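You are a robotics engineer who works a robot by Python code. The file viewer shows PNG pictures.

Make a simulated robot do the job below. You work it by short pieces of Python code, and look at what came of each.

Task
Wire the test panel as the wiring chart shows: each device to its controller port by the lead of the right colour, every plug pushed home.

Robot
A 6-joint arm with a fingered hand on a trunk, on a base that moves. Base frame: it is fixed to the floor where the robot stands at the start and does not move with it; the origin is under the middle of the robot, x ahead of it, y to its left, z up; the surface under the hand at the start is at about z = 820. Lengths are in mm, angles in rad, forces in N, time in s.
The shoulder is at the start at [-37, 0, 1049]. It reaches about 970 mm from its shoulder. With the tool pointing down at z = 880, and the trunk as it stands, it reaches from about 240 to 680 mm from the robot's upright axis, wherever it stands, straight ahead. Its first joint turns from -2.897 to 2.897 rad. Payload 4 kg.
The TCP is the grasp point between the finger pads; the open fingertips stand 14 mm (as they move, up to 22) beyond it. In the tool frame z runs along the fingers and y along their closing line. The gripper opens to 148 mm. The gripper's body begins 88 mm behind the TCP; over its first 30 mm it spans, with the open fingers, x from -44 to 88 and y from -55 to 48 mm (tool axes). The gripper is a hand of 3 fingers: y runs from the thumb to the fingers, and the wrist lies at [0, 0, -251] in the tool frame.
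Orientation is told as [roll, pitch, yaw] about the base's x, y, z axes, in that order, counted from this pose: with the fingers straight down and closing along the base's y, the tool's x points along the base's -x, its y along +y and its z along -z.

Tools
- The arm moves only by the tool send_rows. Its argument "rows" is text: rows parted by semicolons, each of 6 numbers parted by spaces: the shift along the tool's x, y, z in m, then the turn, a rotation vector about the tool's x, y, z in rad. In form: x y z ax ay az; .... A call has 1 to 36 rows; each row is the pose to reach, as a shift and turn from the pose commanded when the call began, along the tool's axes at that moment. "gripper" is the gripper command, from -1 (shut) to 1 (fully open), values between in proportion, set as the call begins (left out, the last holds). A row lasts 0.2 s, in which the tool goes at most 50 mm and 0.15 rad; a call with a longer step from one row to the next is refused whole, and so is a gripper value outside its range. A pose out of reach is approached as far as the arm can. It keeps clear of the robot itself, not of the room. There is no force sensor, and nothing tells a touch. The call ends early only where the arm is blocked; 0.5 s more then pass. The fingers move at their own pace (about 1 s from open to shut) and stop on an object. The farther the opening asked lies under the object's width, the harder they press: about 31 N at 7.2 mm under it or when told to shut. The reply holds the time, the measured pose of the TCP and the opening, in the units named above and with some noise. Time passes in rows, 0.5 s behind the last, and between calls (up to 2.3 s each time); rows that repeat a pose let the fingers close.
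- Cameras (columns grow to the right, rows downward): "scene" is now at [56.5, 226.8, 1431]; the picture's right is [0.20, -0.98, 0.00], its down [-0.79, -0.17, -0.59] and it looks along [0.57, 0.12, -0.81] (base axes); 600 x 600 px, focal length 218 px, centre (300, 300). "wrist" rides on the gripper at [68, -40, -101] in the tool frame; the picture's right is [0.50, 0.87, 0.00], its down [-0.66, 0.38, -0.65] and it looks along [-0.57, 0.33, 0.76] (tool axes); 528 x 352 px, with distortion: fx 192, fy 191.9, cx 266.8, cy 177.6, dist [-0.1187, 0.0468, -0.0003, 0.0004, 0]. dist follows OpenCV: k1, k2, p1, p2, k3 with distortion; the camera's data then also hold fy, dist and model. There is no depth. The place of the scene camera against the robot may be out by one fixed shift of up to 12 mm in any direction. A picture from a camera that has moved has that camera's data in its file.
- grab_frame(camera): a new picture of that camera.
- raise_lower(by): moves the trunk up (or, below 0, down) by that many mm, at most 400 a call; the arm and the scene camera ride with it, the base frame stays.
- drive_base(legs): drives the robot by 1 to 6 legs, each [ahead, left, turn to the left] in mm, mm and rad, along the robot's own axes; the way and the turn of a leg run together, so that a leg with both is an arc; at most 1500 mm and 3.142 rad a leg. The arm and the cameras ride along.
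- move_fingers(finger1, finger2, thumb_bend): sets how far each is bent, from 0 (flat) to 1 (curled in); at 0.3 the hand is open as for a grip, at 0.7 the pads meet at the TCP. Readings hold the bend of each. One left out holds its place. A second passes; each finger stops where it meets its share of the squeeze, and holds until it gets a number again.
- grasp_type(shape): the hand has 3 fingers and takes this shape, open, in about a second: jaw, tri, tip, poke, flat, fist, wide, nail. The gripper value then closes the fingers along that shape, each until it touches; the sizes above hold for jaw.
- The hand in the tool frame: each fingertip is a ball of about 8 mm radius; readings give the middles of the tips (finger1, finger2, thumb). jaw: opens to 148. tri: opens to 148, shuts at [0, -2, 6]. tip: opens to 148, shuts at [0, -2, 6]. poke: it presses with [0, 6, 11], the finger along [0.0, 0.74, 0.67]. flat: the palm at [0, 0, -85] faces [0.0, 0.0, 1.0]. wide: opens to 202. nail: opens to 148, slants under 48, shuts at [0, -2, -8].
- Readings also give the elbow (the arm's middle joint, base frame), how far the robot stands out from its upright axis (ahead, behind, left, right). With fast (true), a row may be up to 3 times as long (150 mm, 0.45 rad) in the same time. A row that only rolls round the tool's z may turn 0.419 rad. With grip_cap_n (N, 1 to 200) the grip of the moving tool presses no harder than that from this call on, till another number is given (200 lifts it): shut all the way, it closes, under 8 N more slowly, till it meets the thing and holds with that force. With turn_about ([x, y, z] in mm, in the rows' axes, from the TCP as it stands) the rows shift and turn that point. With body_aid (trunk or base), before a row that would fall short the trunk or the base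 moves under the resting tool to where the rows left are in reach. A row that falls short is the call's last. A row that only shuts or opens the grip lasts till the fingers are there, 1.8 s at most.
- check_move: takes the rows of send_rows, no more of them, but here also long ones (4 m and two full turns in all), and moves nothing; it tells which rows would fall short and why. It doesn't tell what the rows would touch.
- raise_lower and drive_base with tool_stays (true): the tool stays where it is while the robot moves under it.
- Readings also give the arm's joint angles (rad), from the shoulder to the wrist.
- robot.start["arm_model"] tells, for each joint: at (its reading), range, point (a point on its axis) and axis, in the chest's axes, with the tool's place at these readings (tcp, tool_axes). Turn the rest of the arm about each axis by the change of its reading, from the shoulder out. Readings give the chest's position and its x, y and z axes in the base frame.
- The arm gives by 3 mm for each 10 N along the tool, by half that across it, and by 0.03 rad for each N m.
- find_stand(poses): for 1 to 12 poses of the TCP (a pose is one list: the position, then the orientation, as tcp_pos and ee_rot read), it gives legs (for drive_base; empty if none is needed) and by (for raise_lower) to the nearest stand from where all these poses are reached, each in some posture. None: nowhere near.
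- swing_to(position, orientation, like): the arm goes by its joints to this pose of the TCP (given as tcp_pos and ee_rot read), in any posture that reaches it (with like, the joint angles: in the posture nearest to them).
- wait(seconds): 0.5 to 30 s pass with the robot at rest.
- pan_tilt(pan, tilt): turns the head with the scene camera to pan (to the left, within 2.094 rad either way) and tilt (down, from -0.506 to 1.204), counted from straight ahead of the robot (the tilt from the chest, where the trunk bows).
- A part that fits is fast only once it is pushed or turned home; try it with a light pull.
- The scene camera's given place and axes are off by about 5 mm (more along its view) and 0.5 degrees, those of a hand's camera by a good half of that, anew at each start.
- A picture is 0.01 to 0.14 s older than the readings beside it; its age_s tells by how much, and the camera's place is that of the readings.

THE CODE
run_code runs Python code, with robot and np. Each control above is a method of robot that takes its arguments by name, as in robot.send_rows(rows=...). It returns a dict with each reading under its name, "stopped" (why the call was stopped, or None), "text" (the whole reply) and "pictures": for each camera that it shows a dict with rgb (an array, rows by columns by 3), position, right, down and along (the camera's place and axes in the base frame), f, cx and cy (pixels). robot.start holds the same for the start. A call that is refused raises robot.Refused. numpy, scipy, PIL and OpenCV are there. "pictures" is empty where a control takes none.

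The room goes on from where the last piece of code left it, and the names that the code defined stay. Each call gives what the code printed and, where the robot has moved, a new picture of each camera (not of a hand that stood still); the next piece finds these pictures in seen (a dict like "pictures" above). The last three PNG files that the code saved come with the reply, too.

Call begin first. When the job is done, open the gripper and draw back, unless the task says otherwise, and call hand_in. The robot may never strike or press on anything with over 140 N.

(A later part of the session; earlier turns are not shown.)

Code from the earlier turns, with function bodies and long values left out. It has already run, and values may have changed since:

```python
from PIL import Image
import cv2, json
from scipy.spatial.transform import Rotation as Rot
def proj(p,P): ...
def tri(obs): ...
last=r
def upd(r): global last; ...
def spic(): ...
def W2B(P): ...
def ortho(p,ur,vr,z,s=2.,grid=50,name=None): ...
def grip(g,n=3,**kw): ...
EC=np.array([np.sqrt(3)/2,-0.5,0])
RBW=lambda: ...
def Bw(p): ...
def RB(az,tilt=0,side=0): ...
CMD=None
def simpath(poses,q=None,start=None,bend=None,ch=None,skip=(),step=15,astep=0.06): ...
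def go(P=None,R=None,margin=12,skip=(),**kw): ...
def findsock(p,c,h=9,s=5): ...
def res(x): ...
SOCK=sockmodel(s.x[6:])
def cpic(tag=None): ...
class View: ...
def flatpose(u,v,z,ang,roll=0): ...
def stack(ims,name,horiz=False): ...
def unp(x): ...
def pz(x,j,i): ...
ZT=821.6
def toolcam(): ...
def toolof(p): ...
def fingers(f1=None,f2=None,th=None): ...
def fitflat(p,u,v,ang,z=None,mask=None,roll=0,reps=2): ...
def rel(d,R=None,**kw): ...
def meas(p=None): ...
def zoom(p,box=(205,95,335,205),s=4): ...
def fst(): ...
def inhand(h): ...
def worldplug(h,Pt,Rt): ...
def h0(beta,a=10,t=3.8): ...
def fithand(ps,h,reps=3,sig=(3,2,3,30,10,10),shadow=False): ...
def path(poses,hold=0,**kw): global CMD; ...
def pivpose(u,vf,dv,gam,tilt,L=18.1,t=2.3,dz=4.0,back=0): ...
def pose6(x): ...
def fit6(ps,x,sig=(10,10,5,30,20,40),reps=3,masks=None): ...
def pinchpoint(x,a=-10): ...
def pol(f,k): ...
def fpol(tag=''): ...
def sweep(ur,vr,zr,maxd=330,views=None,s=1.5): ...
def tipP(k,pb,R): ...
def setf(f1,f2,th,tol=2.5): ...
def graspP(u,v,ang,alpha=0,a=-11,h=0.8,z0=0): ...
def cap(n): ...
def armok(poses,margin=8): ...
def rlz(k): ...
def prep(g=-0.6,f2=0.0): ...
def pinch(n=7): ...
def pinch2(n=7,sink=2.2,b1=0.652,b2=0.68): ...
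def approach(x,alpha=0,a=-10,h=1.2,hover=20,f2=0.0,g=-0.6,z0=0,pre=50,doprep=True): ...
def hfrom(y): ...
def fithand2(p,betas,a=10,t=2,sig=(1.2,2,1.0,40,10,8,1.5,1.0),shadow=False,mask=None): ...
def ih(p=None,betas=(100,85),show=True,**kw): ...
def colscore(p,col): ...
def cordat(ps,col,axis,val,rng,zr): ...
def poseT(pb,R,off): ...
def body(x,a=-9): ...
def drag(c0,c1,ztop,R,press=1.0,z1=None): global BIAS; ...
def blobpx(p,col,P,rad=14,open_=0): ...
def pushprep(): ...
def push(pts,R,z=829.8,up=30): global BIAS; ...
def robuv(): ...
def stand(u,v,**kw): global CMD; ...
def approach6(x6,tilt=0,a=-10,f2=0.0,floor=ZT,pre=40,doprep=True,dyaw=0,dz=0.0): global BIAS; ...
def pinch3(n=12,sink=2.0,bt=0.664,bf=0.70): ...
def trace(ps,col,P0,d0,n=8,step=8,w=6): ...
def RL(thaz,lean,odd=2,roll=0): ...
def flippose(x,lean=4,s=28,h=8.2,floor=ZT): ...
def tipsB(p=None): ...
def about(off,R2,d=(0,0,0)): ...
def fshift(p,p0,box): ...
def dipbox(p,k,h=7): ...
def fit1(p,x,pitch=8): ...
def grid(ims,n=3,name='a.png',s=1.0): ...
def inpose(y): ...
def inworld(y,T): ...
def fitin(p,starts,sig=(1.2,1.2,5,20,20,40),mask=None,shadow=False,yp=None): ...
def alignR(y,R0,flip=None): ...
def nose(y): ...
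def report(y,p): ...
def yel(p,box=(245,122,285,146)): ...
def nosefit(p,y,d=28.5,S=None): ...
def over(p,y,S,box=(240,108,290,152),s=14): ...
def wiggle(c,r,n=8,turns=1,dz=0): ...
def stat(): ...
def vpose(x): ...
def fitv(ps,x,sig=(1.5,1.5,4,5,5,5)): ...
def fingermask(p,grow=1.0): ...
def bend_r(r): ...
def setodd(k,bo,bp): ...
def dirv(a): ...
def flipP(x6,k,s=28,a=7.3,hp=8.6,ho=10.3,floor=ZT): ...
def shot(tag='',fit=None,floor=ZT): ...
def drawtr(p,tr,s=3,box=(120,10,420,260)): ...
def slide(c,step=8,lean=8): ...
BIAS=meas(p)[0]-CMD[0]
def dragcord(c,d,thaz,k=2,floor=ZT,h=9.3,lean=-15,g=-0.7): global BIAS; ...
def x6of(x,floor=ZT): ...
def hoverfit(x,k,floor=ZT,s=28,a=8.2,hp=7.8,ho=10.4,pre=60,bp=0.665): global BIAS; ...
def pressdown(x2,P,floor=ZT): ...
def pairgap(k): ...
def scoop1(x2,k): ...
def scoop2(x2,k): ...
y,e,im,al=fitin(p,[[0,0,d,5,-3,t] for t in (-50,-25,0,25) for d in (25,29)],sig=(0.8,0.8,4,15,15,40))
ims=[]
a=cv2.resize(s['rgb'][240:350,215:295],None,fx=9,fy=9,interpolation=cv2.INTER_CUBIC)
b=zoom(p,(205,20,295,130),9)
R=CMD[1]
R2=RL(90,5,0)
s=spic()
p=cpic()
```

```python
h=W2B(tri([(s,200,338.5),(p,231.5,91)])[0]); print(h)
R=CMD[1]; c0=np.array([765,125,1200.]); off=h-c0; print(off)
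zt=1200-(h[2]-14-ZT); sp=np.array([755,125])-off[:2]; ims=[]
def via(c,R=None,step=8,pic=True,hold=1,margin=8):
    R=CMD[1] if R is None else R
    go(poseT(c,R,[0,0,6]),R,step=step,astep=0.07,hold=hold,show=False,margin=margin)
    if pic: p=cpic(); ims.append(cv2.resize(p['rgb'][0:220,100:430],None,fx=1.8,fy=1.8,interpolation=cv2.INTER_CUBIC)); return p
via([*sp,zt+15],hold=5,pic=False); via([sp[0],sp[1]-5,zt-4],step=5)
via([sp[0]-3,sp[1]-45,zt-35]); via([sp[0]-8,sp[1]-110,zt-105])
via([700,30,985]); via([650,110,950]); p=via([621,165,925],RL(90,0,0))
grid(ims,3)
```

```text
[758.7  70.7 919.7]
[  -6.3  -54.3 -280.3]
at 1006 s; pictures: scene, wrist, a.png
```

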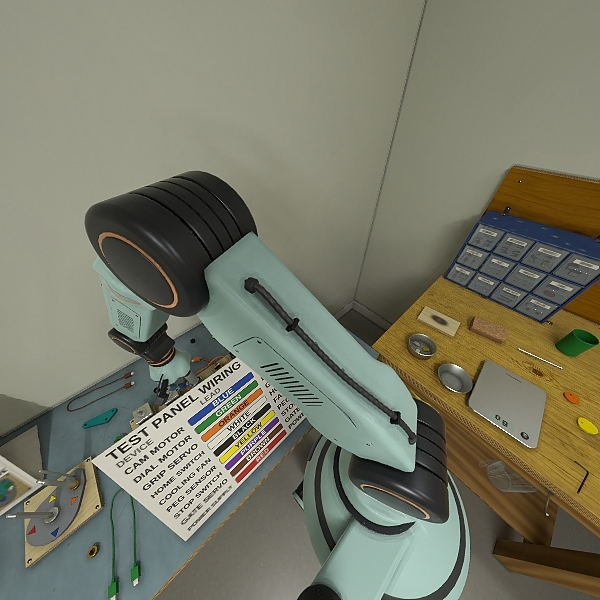

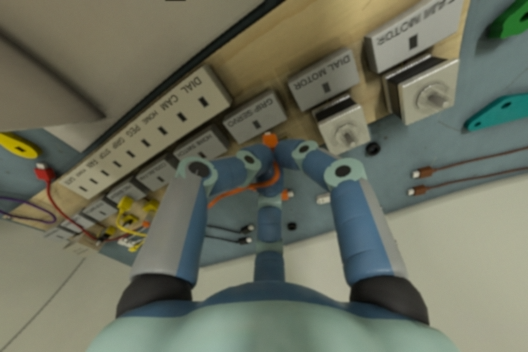

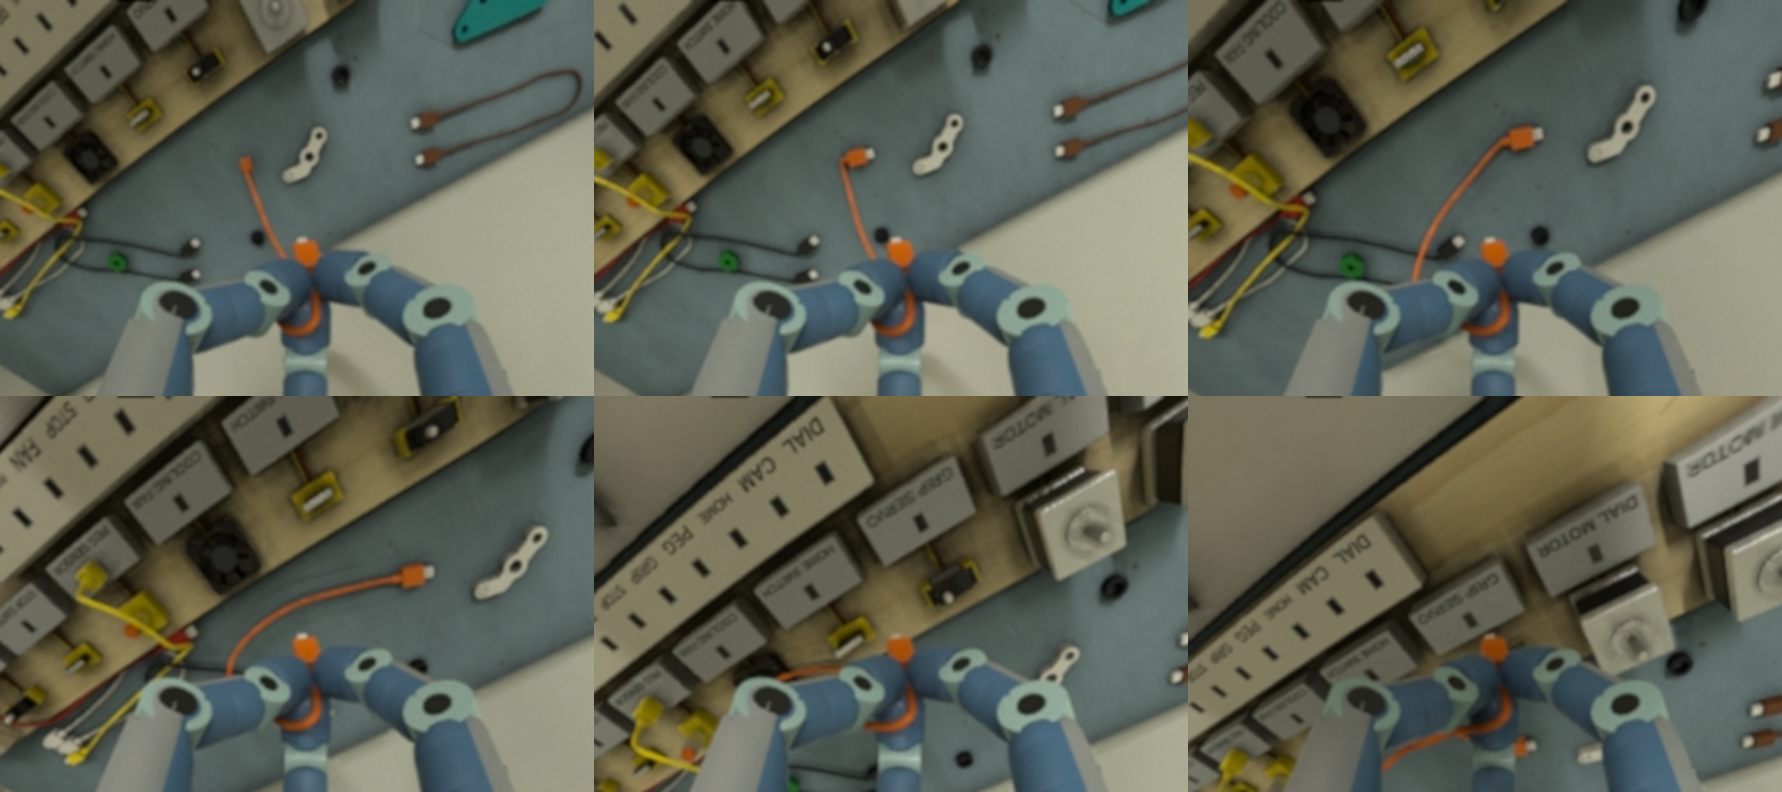

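```python
def regist(p,S):
    w=[];o=[]; m=fingermask(p,3)
    for k,c in SOCK.items():
        c=np.array([*c[:2],852.6]); d=np.linalg.norm(c-S)
        if k in DONE or d>95: continue
        q=proj(p,Bw(c)).astype(int)
        if not(5<q[0]<520 and 5<q[1]<280) or not m[q[1],q[0]]: continue
        r=findsock(p,c,h=6.5)
        if r is not None and np.linalg.norm(r[0]-c)<2.5: o.append(r[0]-c); w.append(1/(d+12))
    return (np.average(o,0,w),len(o)) if o else (np.zeros(3),0)
DONE={'dPEG':'yellow'}
def Sof(k): return np.array([*SOCK[k][:2],852.6])
def ifit(p,y,dsig=0.2,tw=(0,),lean=10):
    y0=np.array(y,float); y0[:2]=(0.6,0)
    y,e,im,al=fitin(p,[np.array(y)+[0,0,0,0,0,t] for t in tw],yp=y0,sig=(0.7,0.7,dsig,lean,lean,25)); 
    print('fit',np.round(y,1),round(e,1),*report(y,p)); return y,im
def place(y,tgt,p,R=None,step=5,margin=2):
    R=alignR(y,CMD[1]) if R is None else R; Pt,Rt=toolof(p); n=W2B(Pt+Rt@nose(y)); n[2]=W2B(meas(p)[0]+Rt@nose(y))[2]
    go(*about(nose(y),R,Bw(tgt-n)),step=step,astep=0.08,hold=3,show=False,margin=margin); return cpic()
def depth(y,S):
    p=cpic(); Pt,Rt=meas(p); n=W2B(Pt+Rt@nose(y))-S; er=W2B(Pt-CMD[0]-BIAS); return n,er,p
def touch(y,S,maxd=16):
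    global BIAS
    BIAS=meas()[0]-CMD[0]; log=[]
    for i in range(int(maxd/1.6)):
        rel([0,0,-1.6],hold=1,show=False); n,er,p=depth(y,S); log.append((round(n[2],1),round(er[2],1)))
        if er[2]>2.3: break
    else: print(log); raise RuntimeError('no touch')
    z0=n[2]+0.12*er[2]; rel([0,0,er[2]+5],step=3,hold=3,show=False); y=y.copy(); y[2]+=z0; print('touch',log,'d',round(y[2],1)); return y
ZI=(240,108,295,158)
S=Sof('dGRIP'); y=np.array([1.3,1.1,23,1,-8,-26.]); ims=[]
p=cpic(); y,im=ifit(p,y,2,(-15,0,15))
for fl in (False,True):
    R=alignR(y,CMD[1],fl); print(np.degrees(np.arctan2(*(RBW().T@R@-EC)[1::-1])),simpath([(poseT(S+[0,0,12],R,nose(y)),R)]))
```

```text
fit [  1.4   0.6  23.1  -2.6  -4.6 -24.5] 6.5 [619.  166.4 895.1] lean u,v [-2.5 -4.6] yaw -35.6
5.460682896482955 {'ok': np.True_, 'why': '', 'q': array([-0.3,  0.7,  0. ,  1.9,  0.1,  0.5, -0.9]), 'clear': (27.7, 'sv1', 'finger'), 'jm': np.float64(0.72), 'dq': np.float64(0.08)}
-174.53931710351705 {'ok': np.True_, 'why': '', 'q': array([-0.4,  0.7,  0. ,  1.8, -0.2,  0.6,  2.6]), 'clear': (22.0, 'motors', 'finger'), 'jm': np.float64(0.4), 'dq': np.float64(0.06)}
at 1006 s; pictures: none, as the robot has not moved
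```

```python
side=np.array([-2,15,0])
p=place(y,S+side+[0,0,12],p); y,im=ifit(p,y,2); ims.append(zoom(p,ZI,8))
p=place(y,S+side+[0,0,6],p); y,im=ifit(p,y,1)
y=touch(y,S); p=cpic(); y,im=ifit(p,y); o,nr=regist(p,S); print('regist',o,nr); ims.append(zoom(p,ZI,8))
p=place(y,S+o+[0,0,2.5],p); y,im=ifit(p,y); o,nr=regist(p,S); print('regist',o,nr); ims.append(over(p,y,S+o,ZI,8)); ims.append(zoom(p,ZI,8))
grid(ims,4); stack([cv2.resize(im,None,fx=2,fy=2)],'b.png')
```

```text
fit [  1.2   0.4  23.7  -2.8  -3.2 -22.7] 3.5 [620.4 166.  864.4] lean u,v [0.8 1.3] yaw -2.2
fit [  1.    0.4  23.7  -2.2  -2.8 -22.8] 3.8 [619.  169.8 856.7] lean u,v [-0.1  0.5] yaw -0.2
touch [(np.float64(3.5), np.float64(0.7)), (np.float64(1.5), np.float64(0.4)), (np.float64(1.0), np.float64(1.5)), (np.float64(-1.1), np.float64(0.9)), (np.float64(-2.3), np.float64(1.3)), (np.float64(-2.2), np.float64(3.0))] d 21.8
fit [  3.4  -2.3  22.   -5.6   0.8 -18.5] 4.3 [618.4 167.9 858.2] lean u,v [4.5 2.5] yaw -4.6
regist [ 1.3 -0.6  0. ] 3
fit [ -0.2   0.3  21.9   1.   -3.6 -28.6] 12.0 [620.4 151.6 855.7] lean u,v [-7.6 -2.2] yaw 10.2
regist [-0.2 -0.5  0. ] 4
at 1017 s; pictures: scene, wrist, a.png, b.png
```

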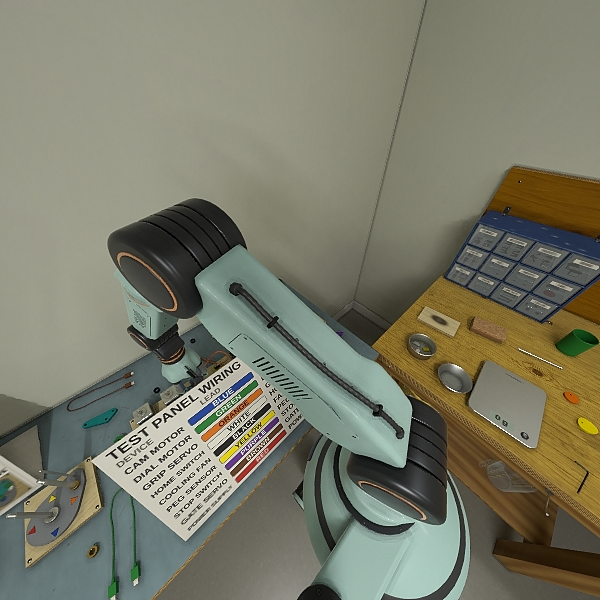

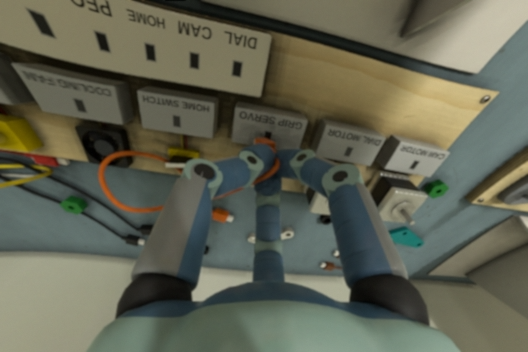

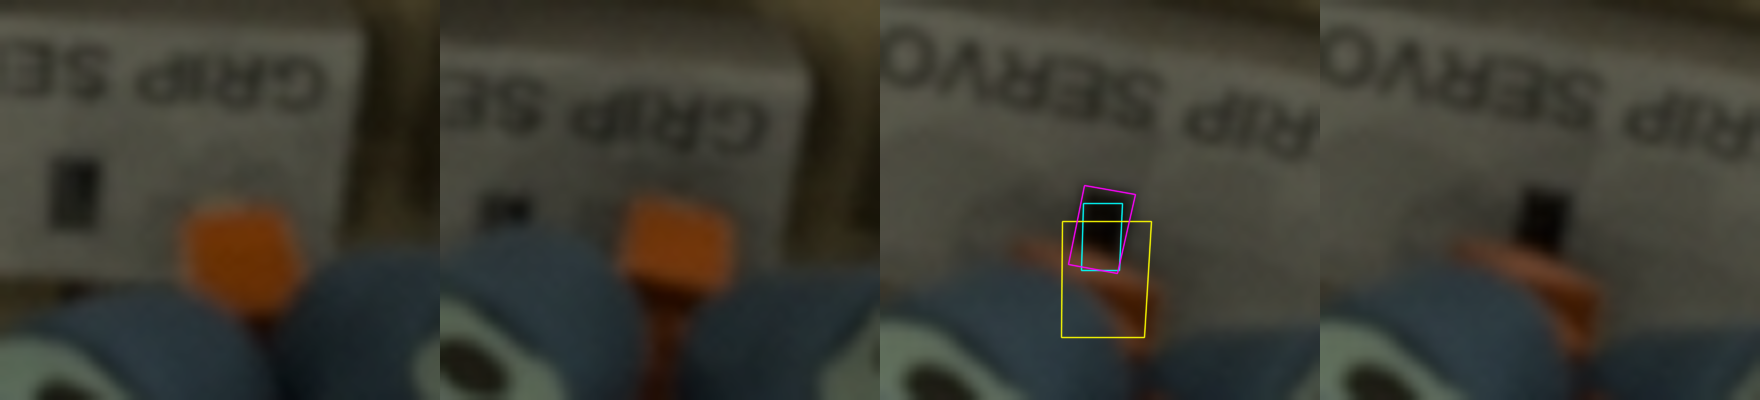

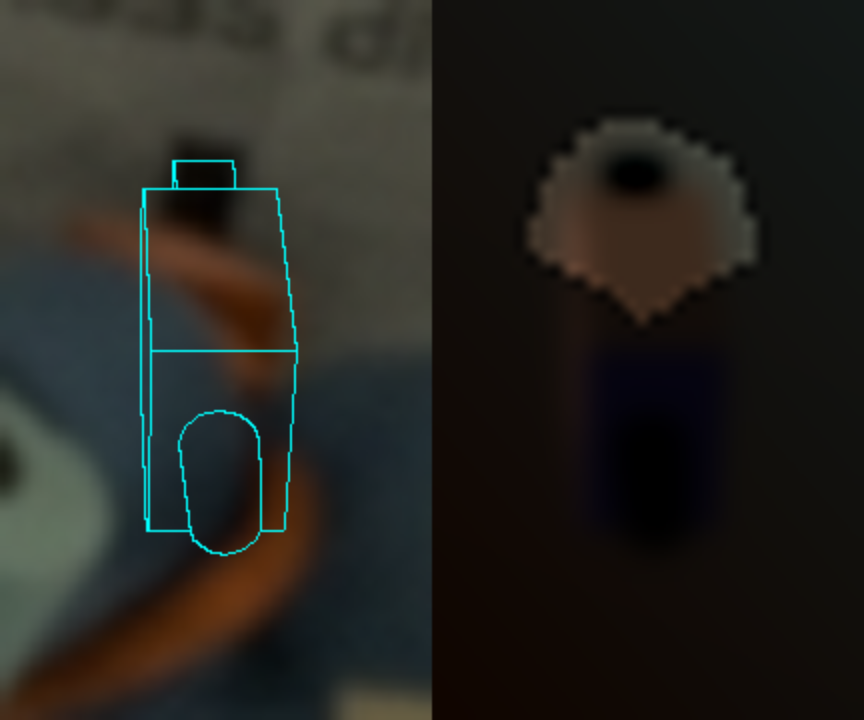

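```python
print(last['fingertips'],last['bend'])
rel([0,0,25],step=5,hold=2,show=False); p=cpic(); print(last['fingertips'])
rel(Bw([60,-40,60]),step=8,hold=2,show=False); p2=cpic(); s=spic(); print(last['fingertips'])
q=proj(s,CMD[0]).astype(int)
stack([zoom(p,(220,105,320,205),7),zoom(p2,(220,105,320,205),7),zoom(s,(q[0]-20,q[1]-25,q[0]+20,q[1]+25),14)],'a.png',True)
```

```text
[[2.1, 6.4, 4.3], [-6.0, -1.4, 3.5], [-0.1, -9.1, 6.1]] [0.71, 0.72, 0.7]
[[3.2, 1.8, 3.1], [-8.8, 4.2, 6.3], [0.3, -7.9, 6.0]]
[[3.2, 1.8, 3.1], [-8.8, 4.2, 6.3], [-0.3, -6.9, 5.5]]
at 1023 s; pictures: scene, wrist, a.png
```

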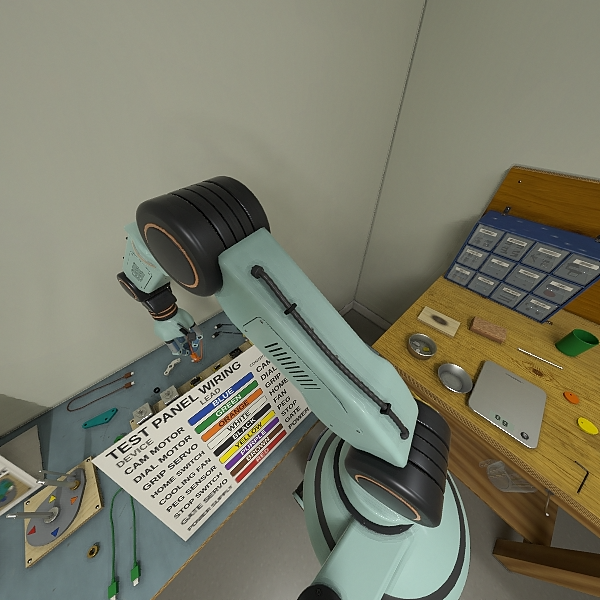

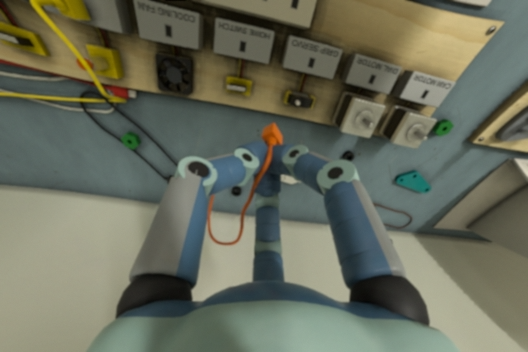

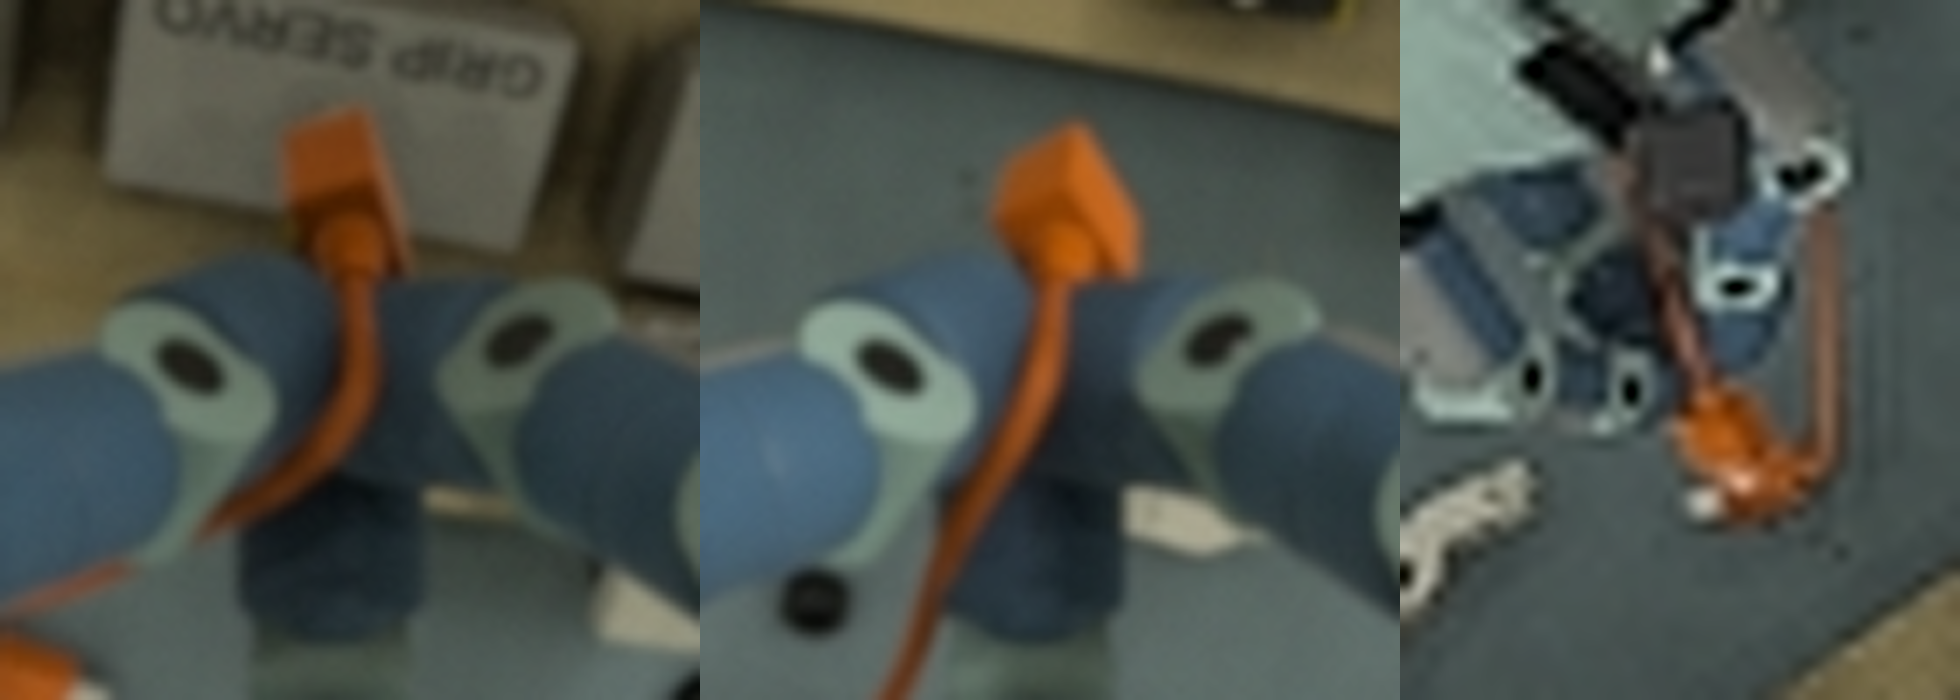

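```python
ims=[]; K=0
R=RL(125,5,0)
go(poseT([728,60,905],R,[0,0,6]),R,step=8,show=False)
go(poseT([728,60,ZT+42],R,[0,0,6]),R,step=6,hold=1,show=False,margin=3); shot('low')
cap(10); fingers(0.63,0.695,0.695); upd(robot.wait(seconds=0.5)); shot('open'); print(last['fingertips'])
grid(ims,2)
```

```text
low [47.2 43.2 44.2] [0.72, 0.69, 0.7] 
open [45.3 43.1 43.3] [0.64, 0.69, 0.69] 
[[17.2, 9.9, 6.4], [-8.1, 5.3, 6.6], [-0.3, -8.8, 6.3]]
at 1029 s; pictures: scene, wrist, a.png
```

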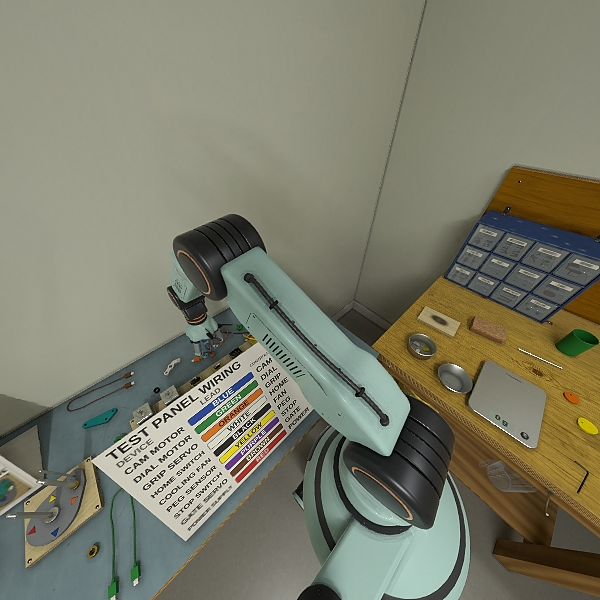

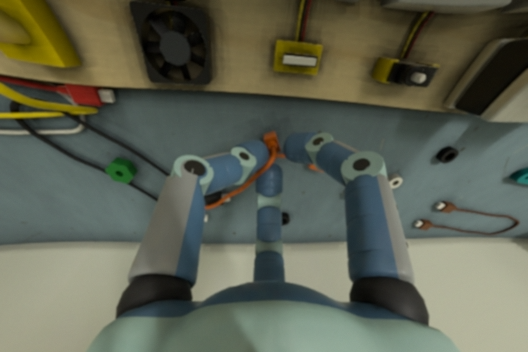

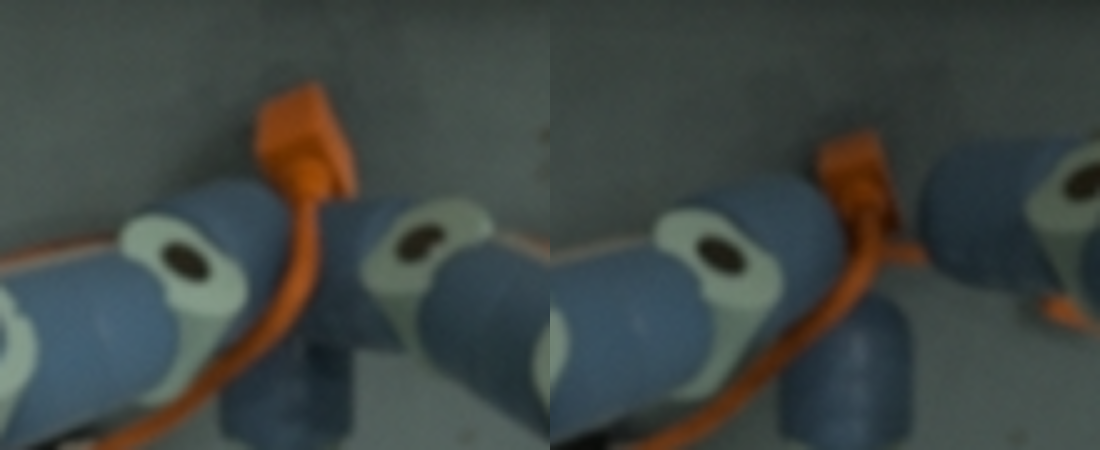

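```python
ims=[]
fingers(0.675,None,None); shot('a')
grip(-1,5,grip_cap_n=12); shot('shut'); print(last['fingertips'],last['width'])
rel([0,0,25],step=4,hold=3,show=False); p=shot('up'); print(last['fingertips'])
upd(robot.wait(seconds=1)); p=shot('up'); print(last['fingertips'])
y,e,im,al=fitin(p,[[0,0,d,-3,0,t] for t in (-50,-25,0) for d in (28,35)],sig=(0.8,0.8,6,15,15,40)); print(al[:4]); stack([cv2.resize(im,None,fx=2,fy=2)],'b.png')
grid(ims,2)
```

```text
a [44.9 44.2 43.3] [0.67, 0.69, 0.69] 
shut [45.8 43.4 43.5] [0.7, 0.71, 0.7] 
[[7.0, 5.1, 5.3], [-3.4, 4.5, 6.9], [0.1, -4.0, 6.7]] 0.0
up [68.5 67.1 67.1] [0.7, 0.71, 0.7] 
[[6.6, 4.2, 6.2], [-3.4, 4.5, 6.9], [0.1, -4.0, 6.7]]
up [68.4 67.  67.1] [0.7, 0.71, 0.7] 
[[6.6, 4.2, 6.2], [-3.4, 4.5, 6.9], [0.1, -4.0, 6.7]]
[(np.float64(6.6), [0.3, 0.7, 35.4, -3.6, -2.0, -41.1]), (np.float64(7.1), [0.3, -0.0, 34.5, -3.2, -1.7, -36.0]), (np.float64(7.1), [0.3, -0.1, 34.2, -3.1, -1.7, -36.0]), (np.float64(7.2), [0.4, -0.1, 34.1, -3.2, -1.7, -35.7])]
at 1035 s; pictures: scene, wrist, b.png, a.png
```

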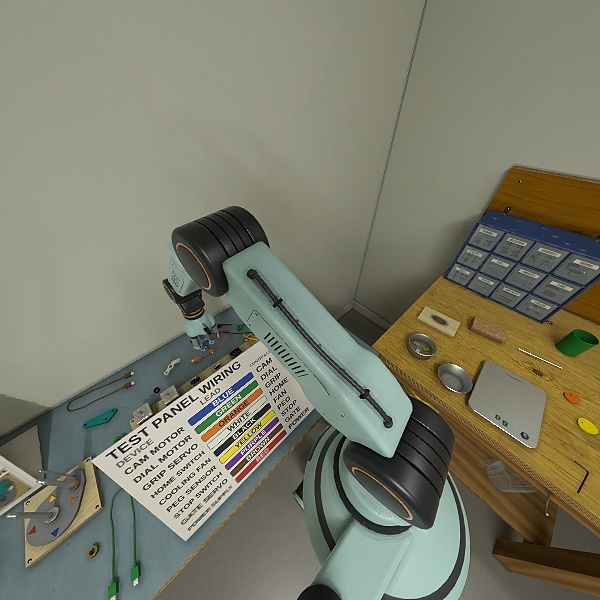

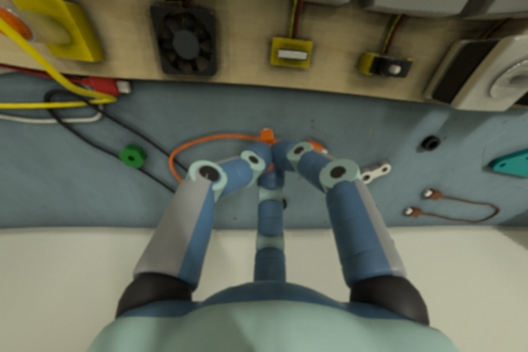

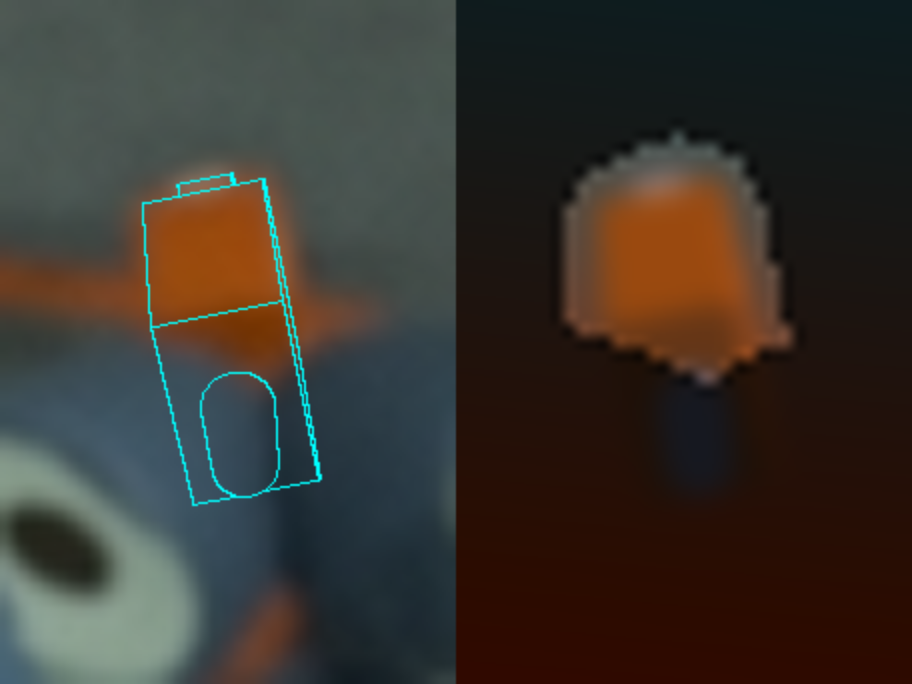

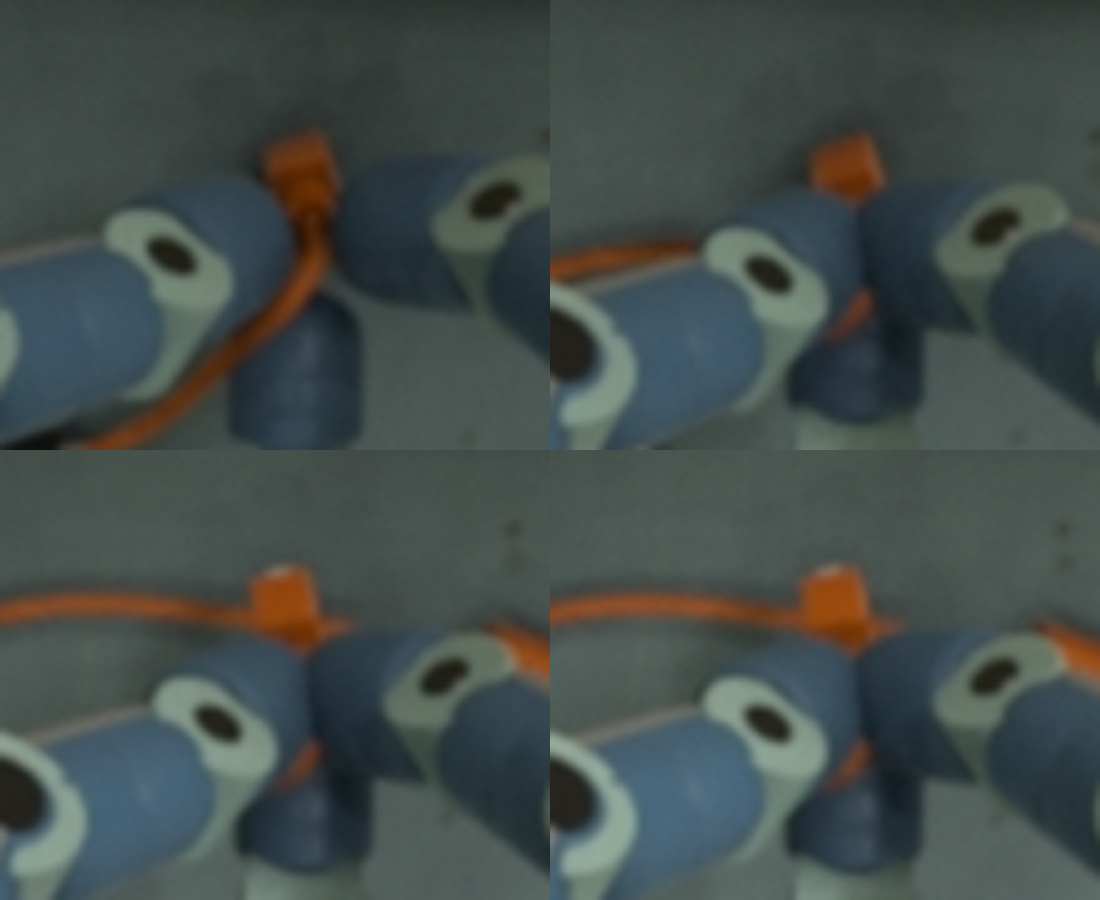

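```python
def uprightR(y,R0):
    a=R0@inpose(y)[1][:,0]; ax=np.cross(a,[0,0,-1.]); return Rot.from_rotvec(ax/max(np.linalg.norm(ax),1e-9)*np.arcsin(np.linalg.norm(ax))).as_matrix()@R0
ims=[]; y=np.array([0.5,0.3,34.5,-3.3,-1.8,-38.]); R=uprightR(y,CMD[1])
p=place(y,np.array([724,60,ZT+0.5]),p,R=R); shot('stand')
fingers(0.688,0.688,0.688); shot('loose'); print(last['fingertips'])
rel([0,0,-4],step=1.5,hold=1,show=False); shot('-4')
rel([0,0,-3.5],step=1.5,hold=1,show=False); shot('-7.5')
grip(-1,5,grip_cap_n=12); shot('shut'); print(last['fingertips'])
rel([0,0,15],step=4,hold=3,show=False); p=shot('up')
y,e,im,al=fitin(p,[[0,0,d,-3,0,t] for t in (-50,-25) for d in (25,29)],sig=(0.8,0.8,3,15,15,40)); print(al[:4]); stack([cv2.resize(im,None,fx=2,fy=2)],'b.png')
grid(ims,3)
```

```text
stand [43.4 42.2 42.2] [0.7, 0.71, 0.7] 
loose [43.7 41.1 41.8] [0.68, 0.68, 0.69] 
[[10.0, 6.2, 5.7], [-9.3, 6.8, 7.3], [-0.7, -10.8, 6.4]]
-4 [41.  39.9 38.6] [0.68, 0.68, 0.69] 
-7.5 [37.2 36.1 34.8] [0.68, 0.68, 0.69] 
shut [34.1 35.2 34.5] [0.69, 0.7, 0.7] 
[[7.3, 3.7, 8.6], [-5.7, 3.1, 6.8], [0.3, -5.1, 7.5]]
up [47.8 48.7 48.8] [0.7, 0.7, 0.7] 
[(np.float64(6.8), [1.8, 0.7, 29.8, -3.4, -9.6, -25.4]), (np.float64(6.9), [1.5, 1.0, 30.8, -3.6, -9.4, -25.5]), (np.float64(6.9), [1.5, 0.8, 30.3, -3.3, -9.4, -25.3]), (np.float64(7.0), [1.5, 0.6, 30.1, -3.2, -9.1, -25.2])]
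at 1043 s; pictures: scene, wrist, b.png, a.png
```

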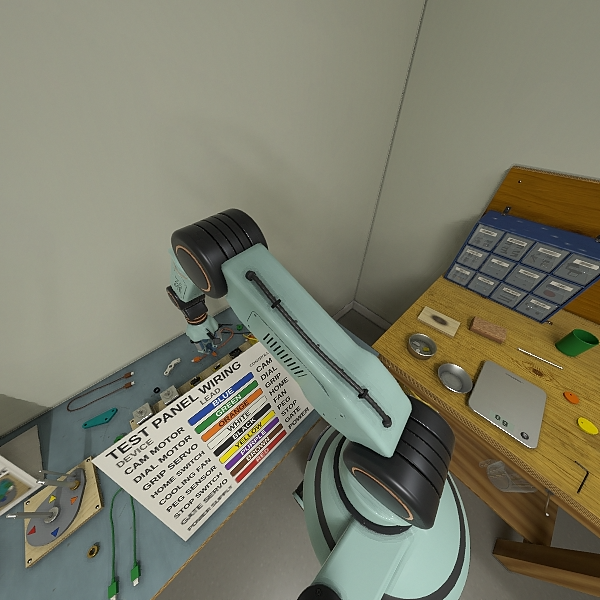

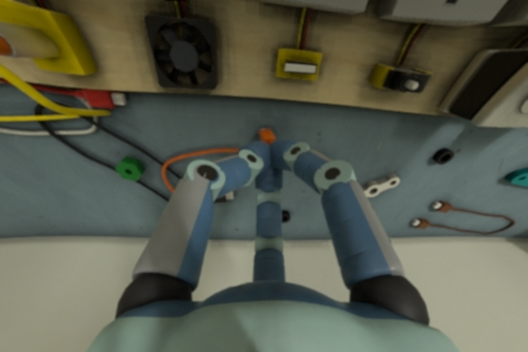

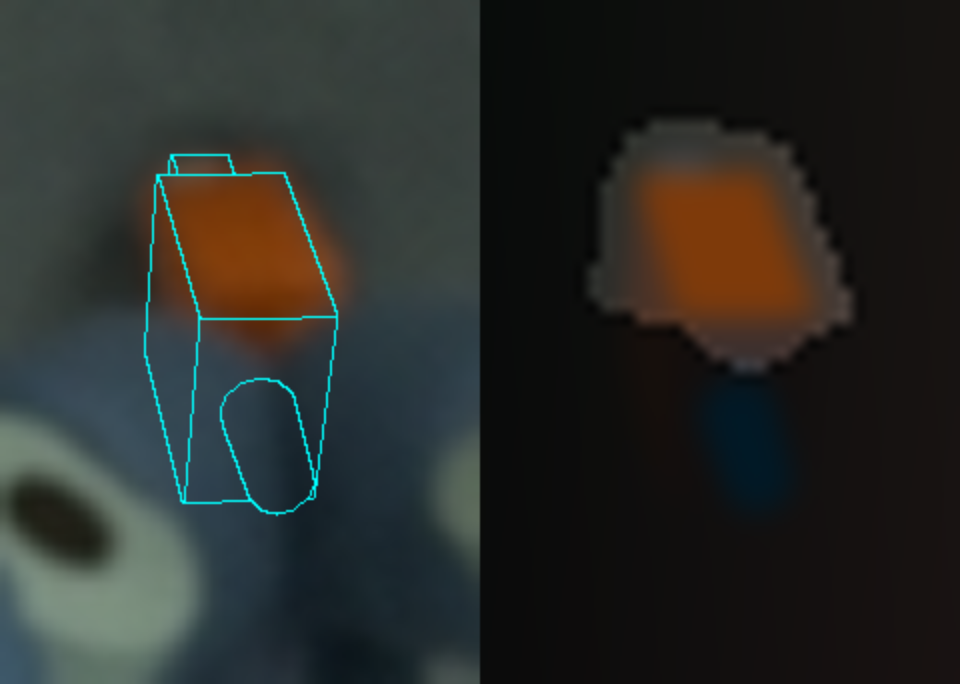

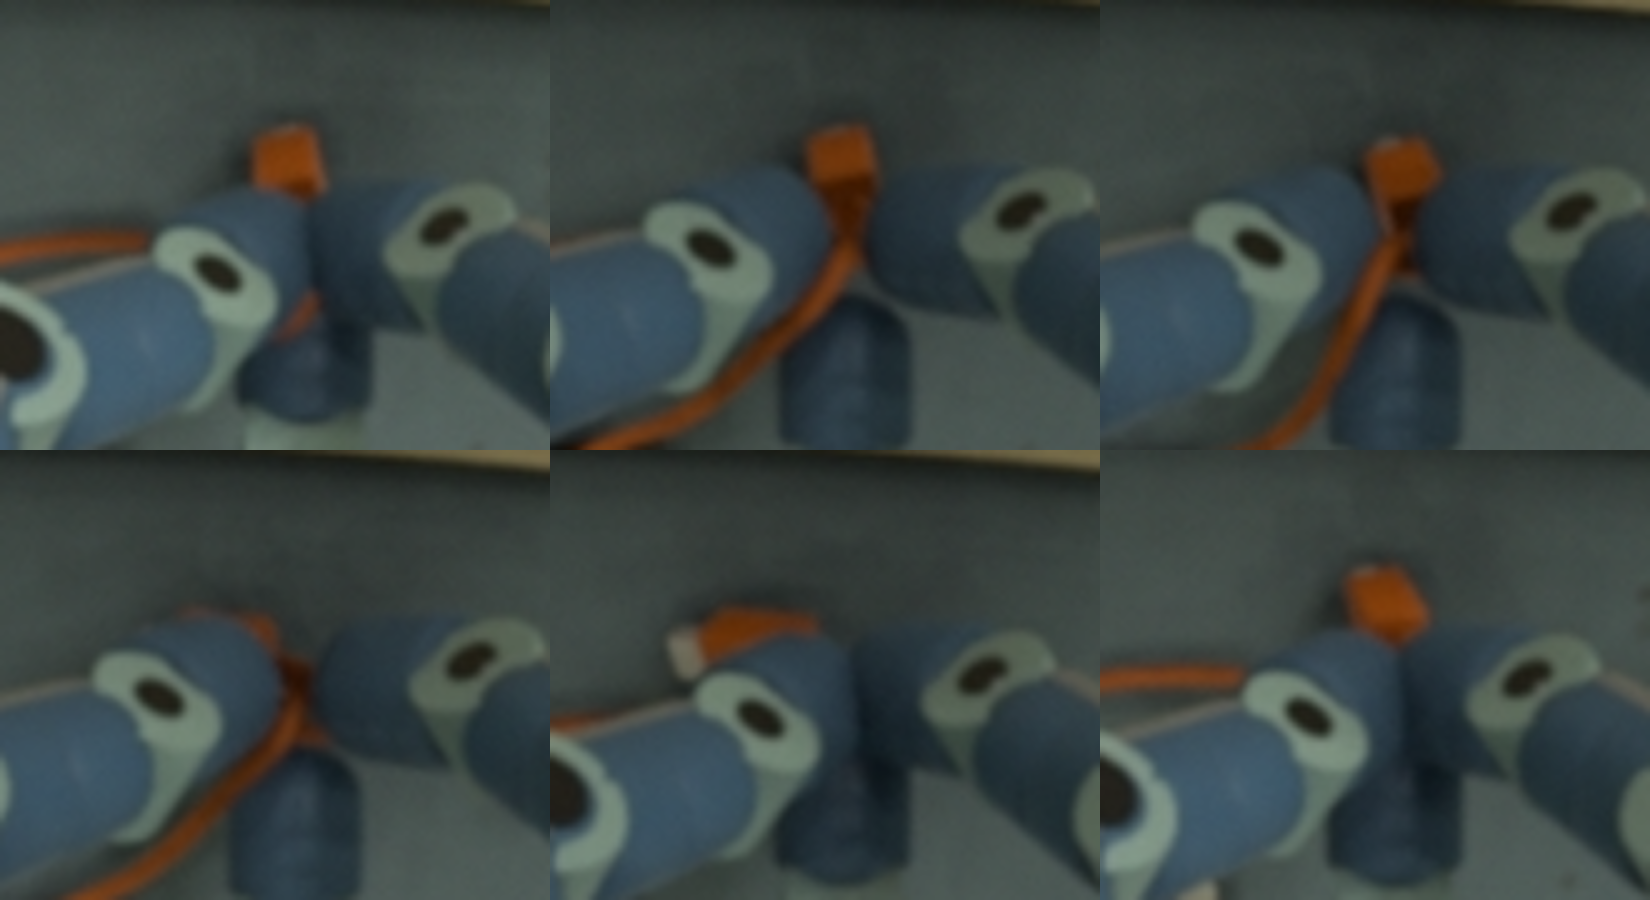

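```python
ims=[]; R=uprightR(y,CMD[1]); S0=np.array([724,55,ZT])
p=place(y,S0+[0,0,5],p,R=R); y,im=ifit(p,y,2); R=uprightR(y,CMD[1]); p=place(y,S0+[0,0,3.5],p,R=R); BIAS=meas()[0]-CMD[0]
for i in range(8):
    rel([0,0,-1.5],hold=1,show=False); n,er,p=depth(y,S0); print(np.round(n,1),np.round(er,1),last['fingertips']); ims.append(zoom(p,(235,110,300,170),6))
    if er[2]>4.5: break
grid(ims,4)
```

```text
fit [  2.2   1.3  29.9  -6.5  -9.3 -21. ] 8.4 [725.5  56.2 827.5] lean u,v [ 3.1 -0.8] yaw -3.9
[ 0.8 -0.1  2.8] [0.9 0.1 0.1] [[5.4, 4.0, 6.6], [-4.1, 3.0, 7.4], [-0.1, -4.4, 6.6]]
[ 0.2 -0.1  0.5] [ 0.4  0.2 -0.7] [[5.4, 4.0, 6.6], [-4.1, 3.0, 7.4], [-0.1, -4.4, 6.6]]
[ 1.4  0.  -1.1] [ 1.5  0.3 -0.8] [[5.4, 4.0, 6.6], [-4.1, 3.0, 7.4], [-0.1, -4.4, 6.6]]
[ 1.6  0.1 -3.3] [ 1.8  0.4 -1.5] [[5.4, 4.0, 6.6], [-4.1, 3.0, 7.4], [-0.1, -4.4, 6.6]]
[ 0.9  1.1 -5.2] [ 1.1  1.4 -1.9] [[5.4, 4.0, 6.6], [-4.1, 3.0, 7.4], [-0.1, -4.4, 6.6]]
[ 1.2 -0.  -4.2] [1.4 0.3 0.6] [[5.4, 4.0, 6.6], [-4.1, 3.0, 7.4], [-0.1, -4.4, 6.6]]
[ 1.5  0.4 -6.8] [ 1.7  0.6 -0.5] [[5.4, 4.0, 6.6], [-4.1, 3.0, 7.4], [-0.1, -4.4, 6.6]]
[ 1.1  1.5 -9.1] [ 1.3  1.8 -1.2] [[5.4, 4.0, 6.6], [-4.1, 3.0, 7.4], [-0.1, -4.4, 6.6]]
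at 1049 s; pictures: scene, wrist, a.png
```

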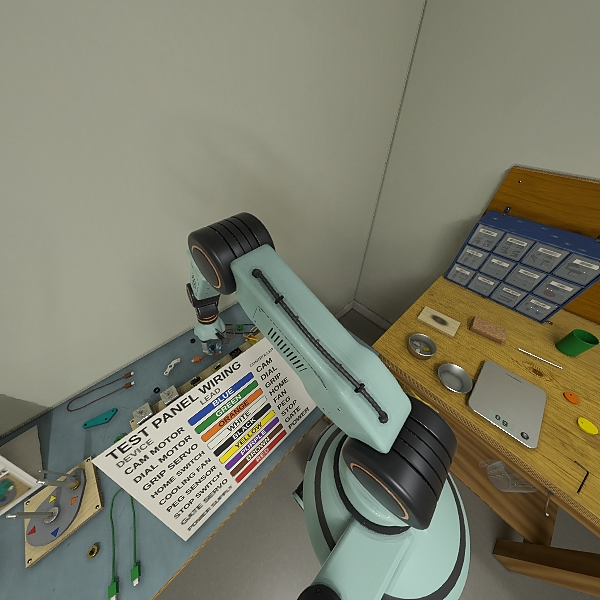

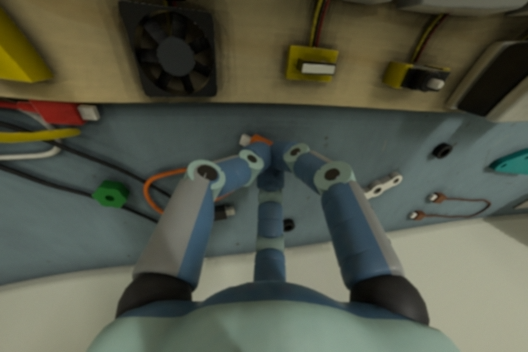

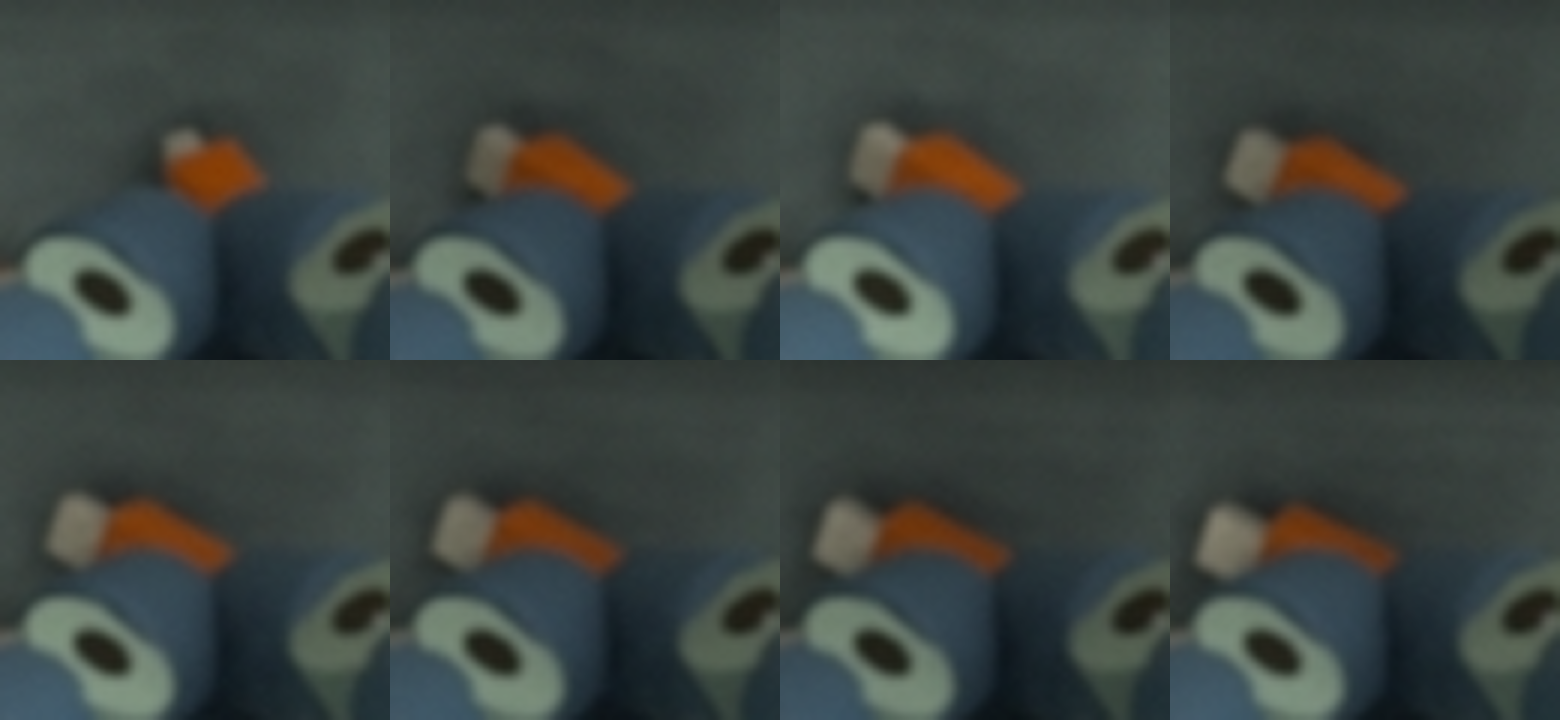

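```python
rel([0,0,70],step=8,hold=2,show=False); p=cpic()
R=RB(-10,0); go(poseT([760,40,930],R,[0,0,6]),R,step=8,hold=2,show=False); p2=cpic()
stack([ortho(p,(690,880),(-100,200),823,s=3,grid=20),ortho(p2,(690,880),(-100,200),823,s=3,grid=20)],'a.png',True)
```

```text
at 1053 s; pictures: scene, wrist, a.png
```

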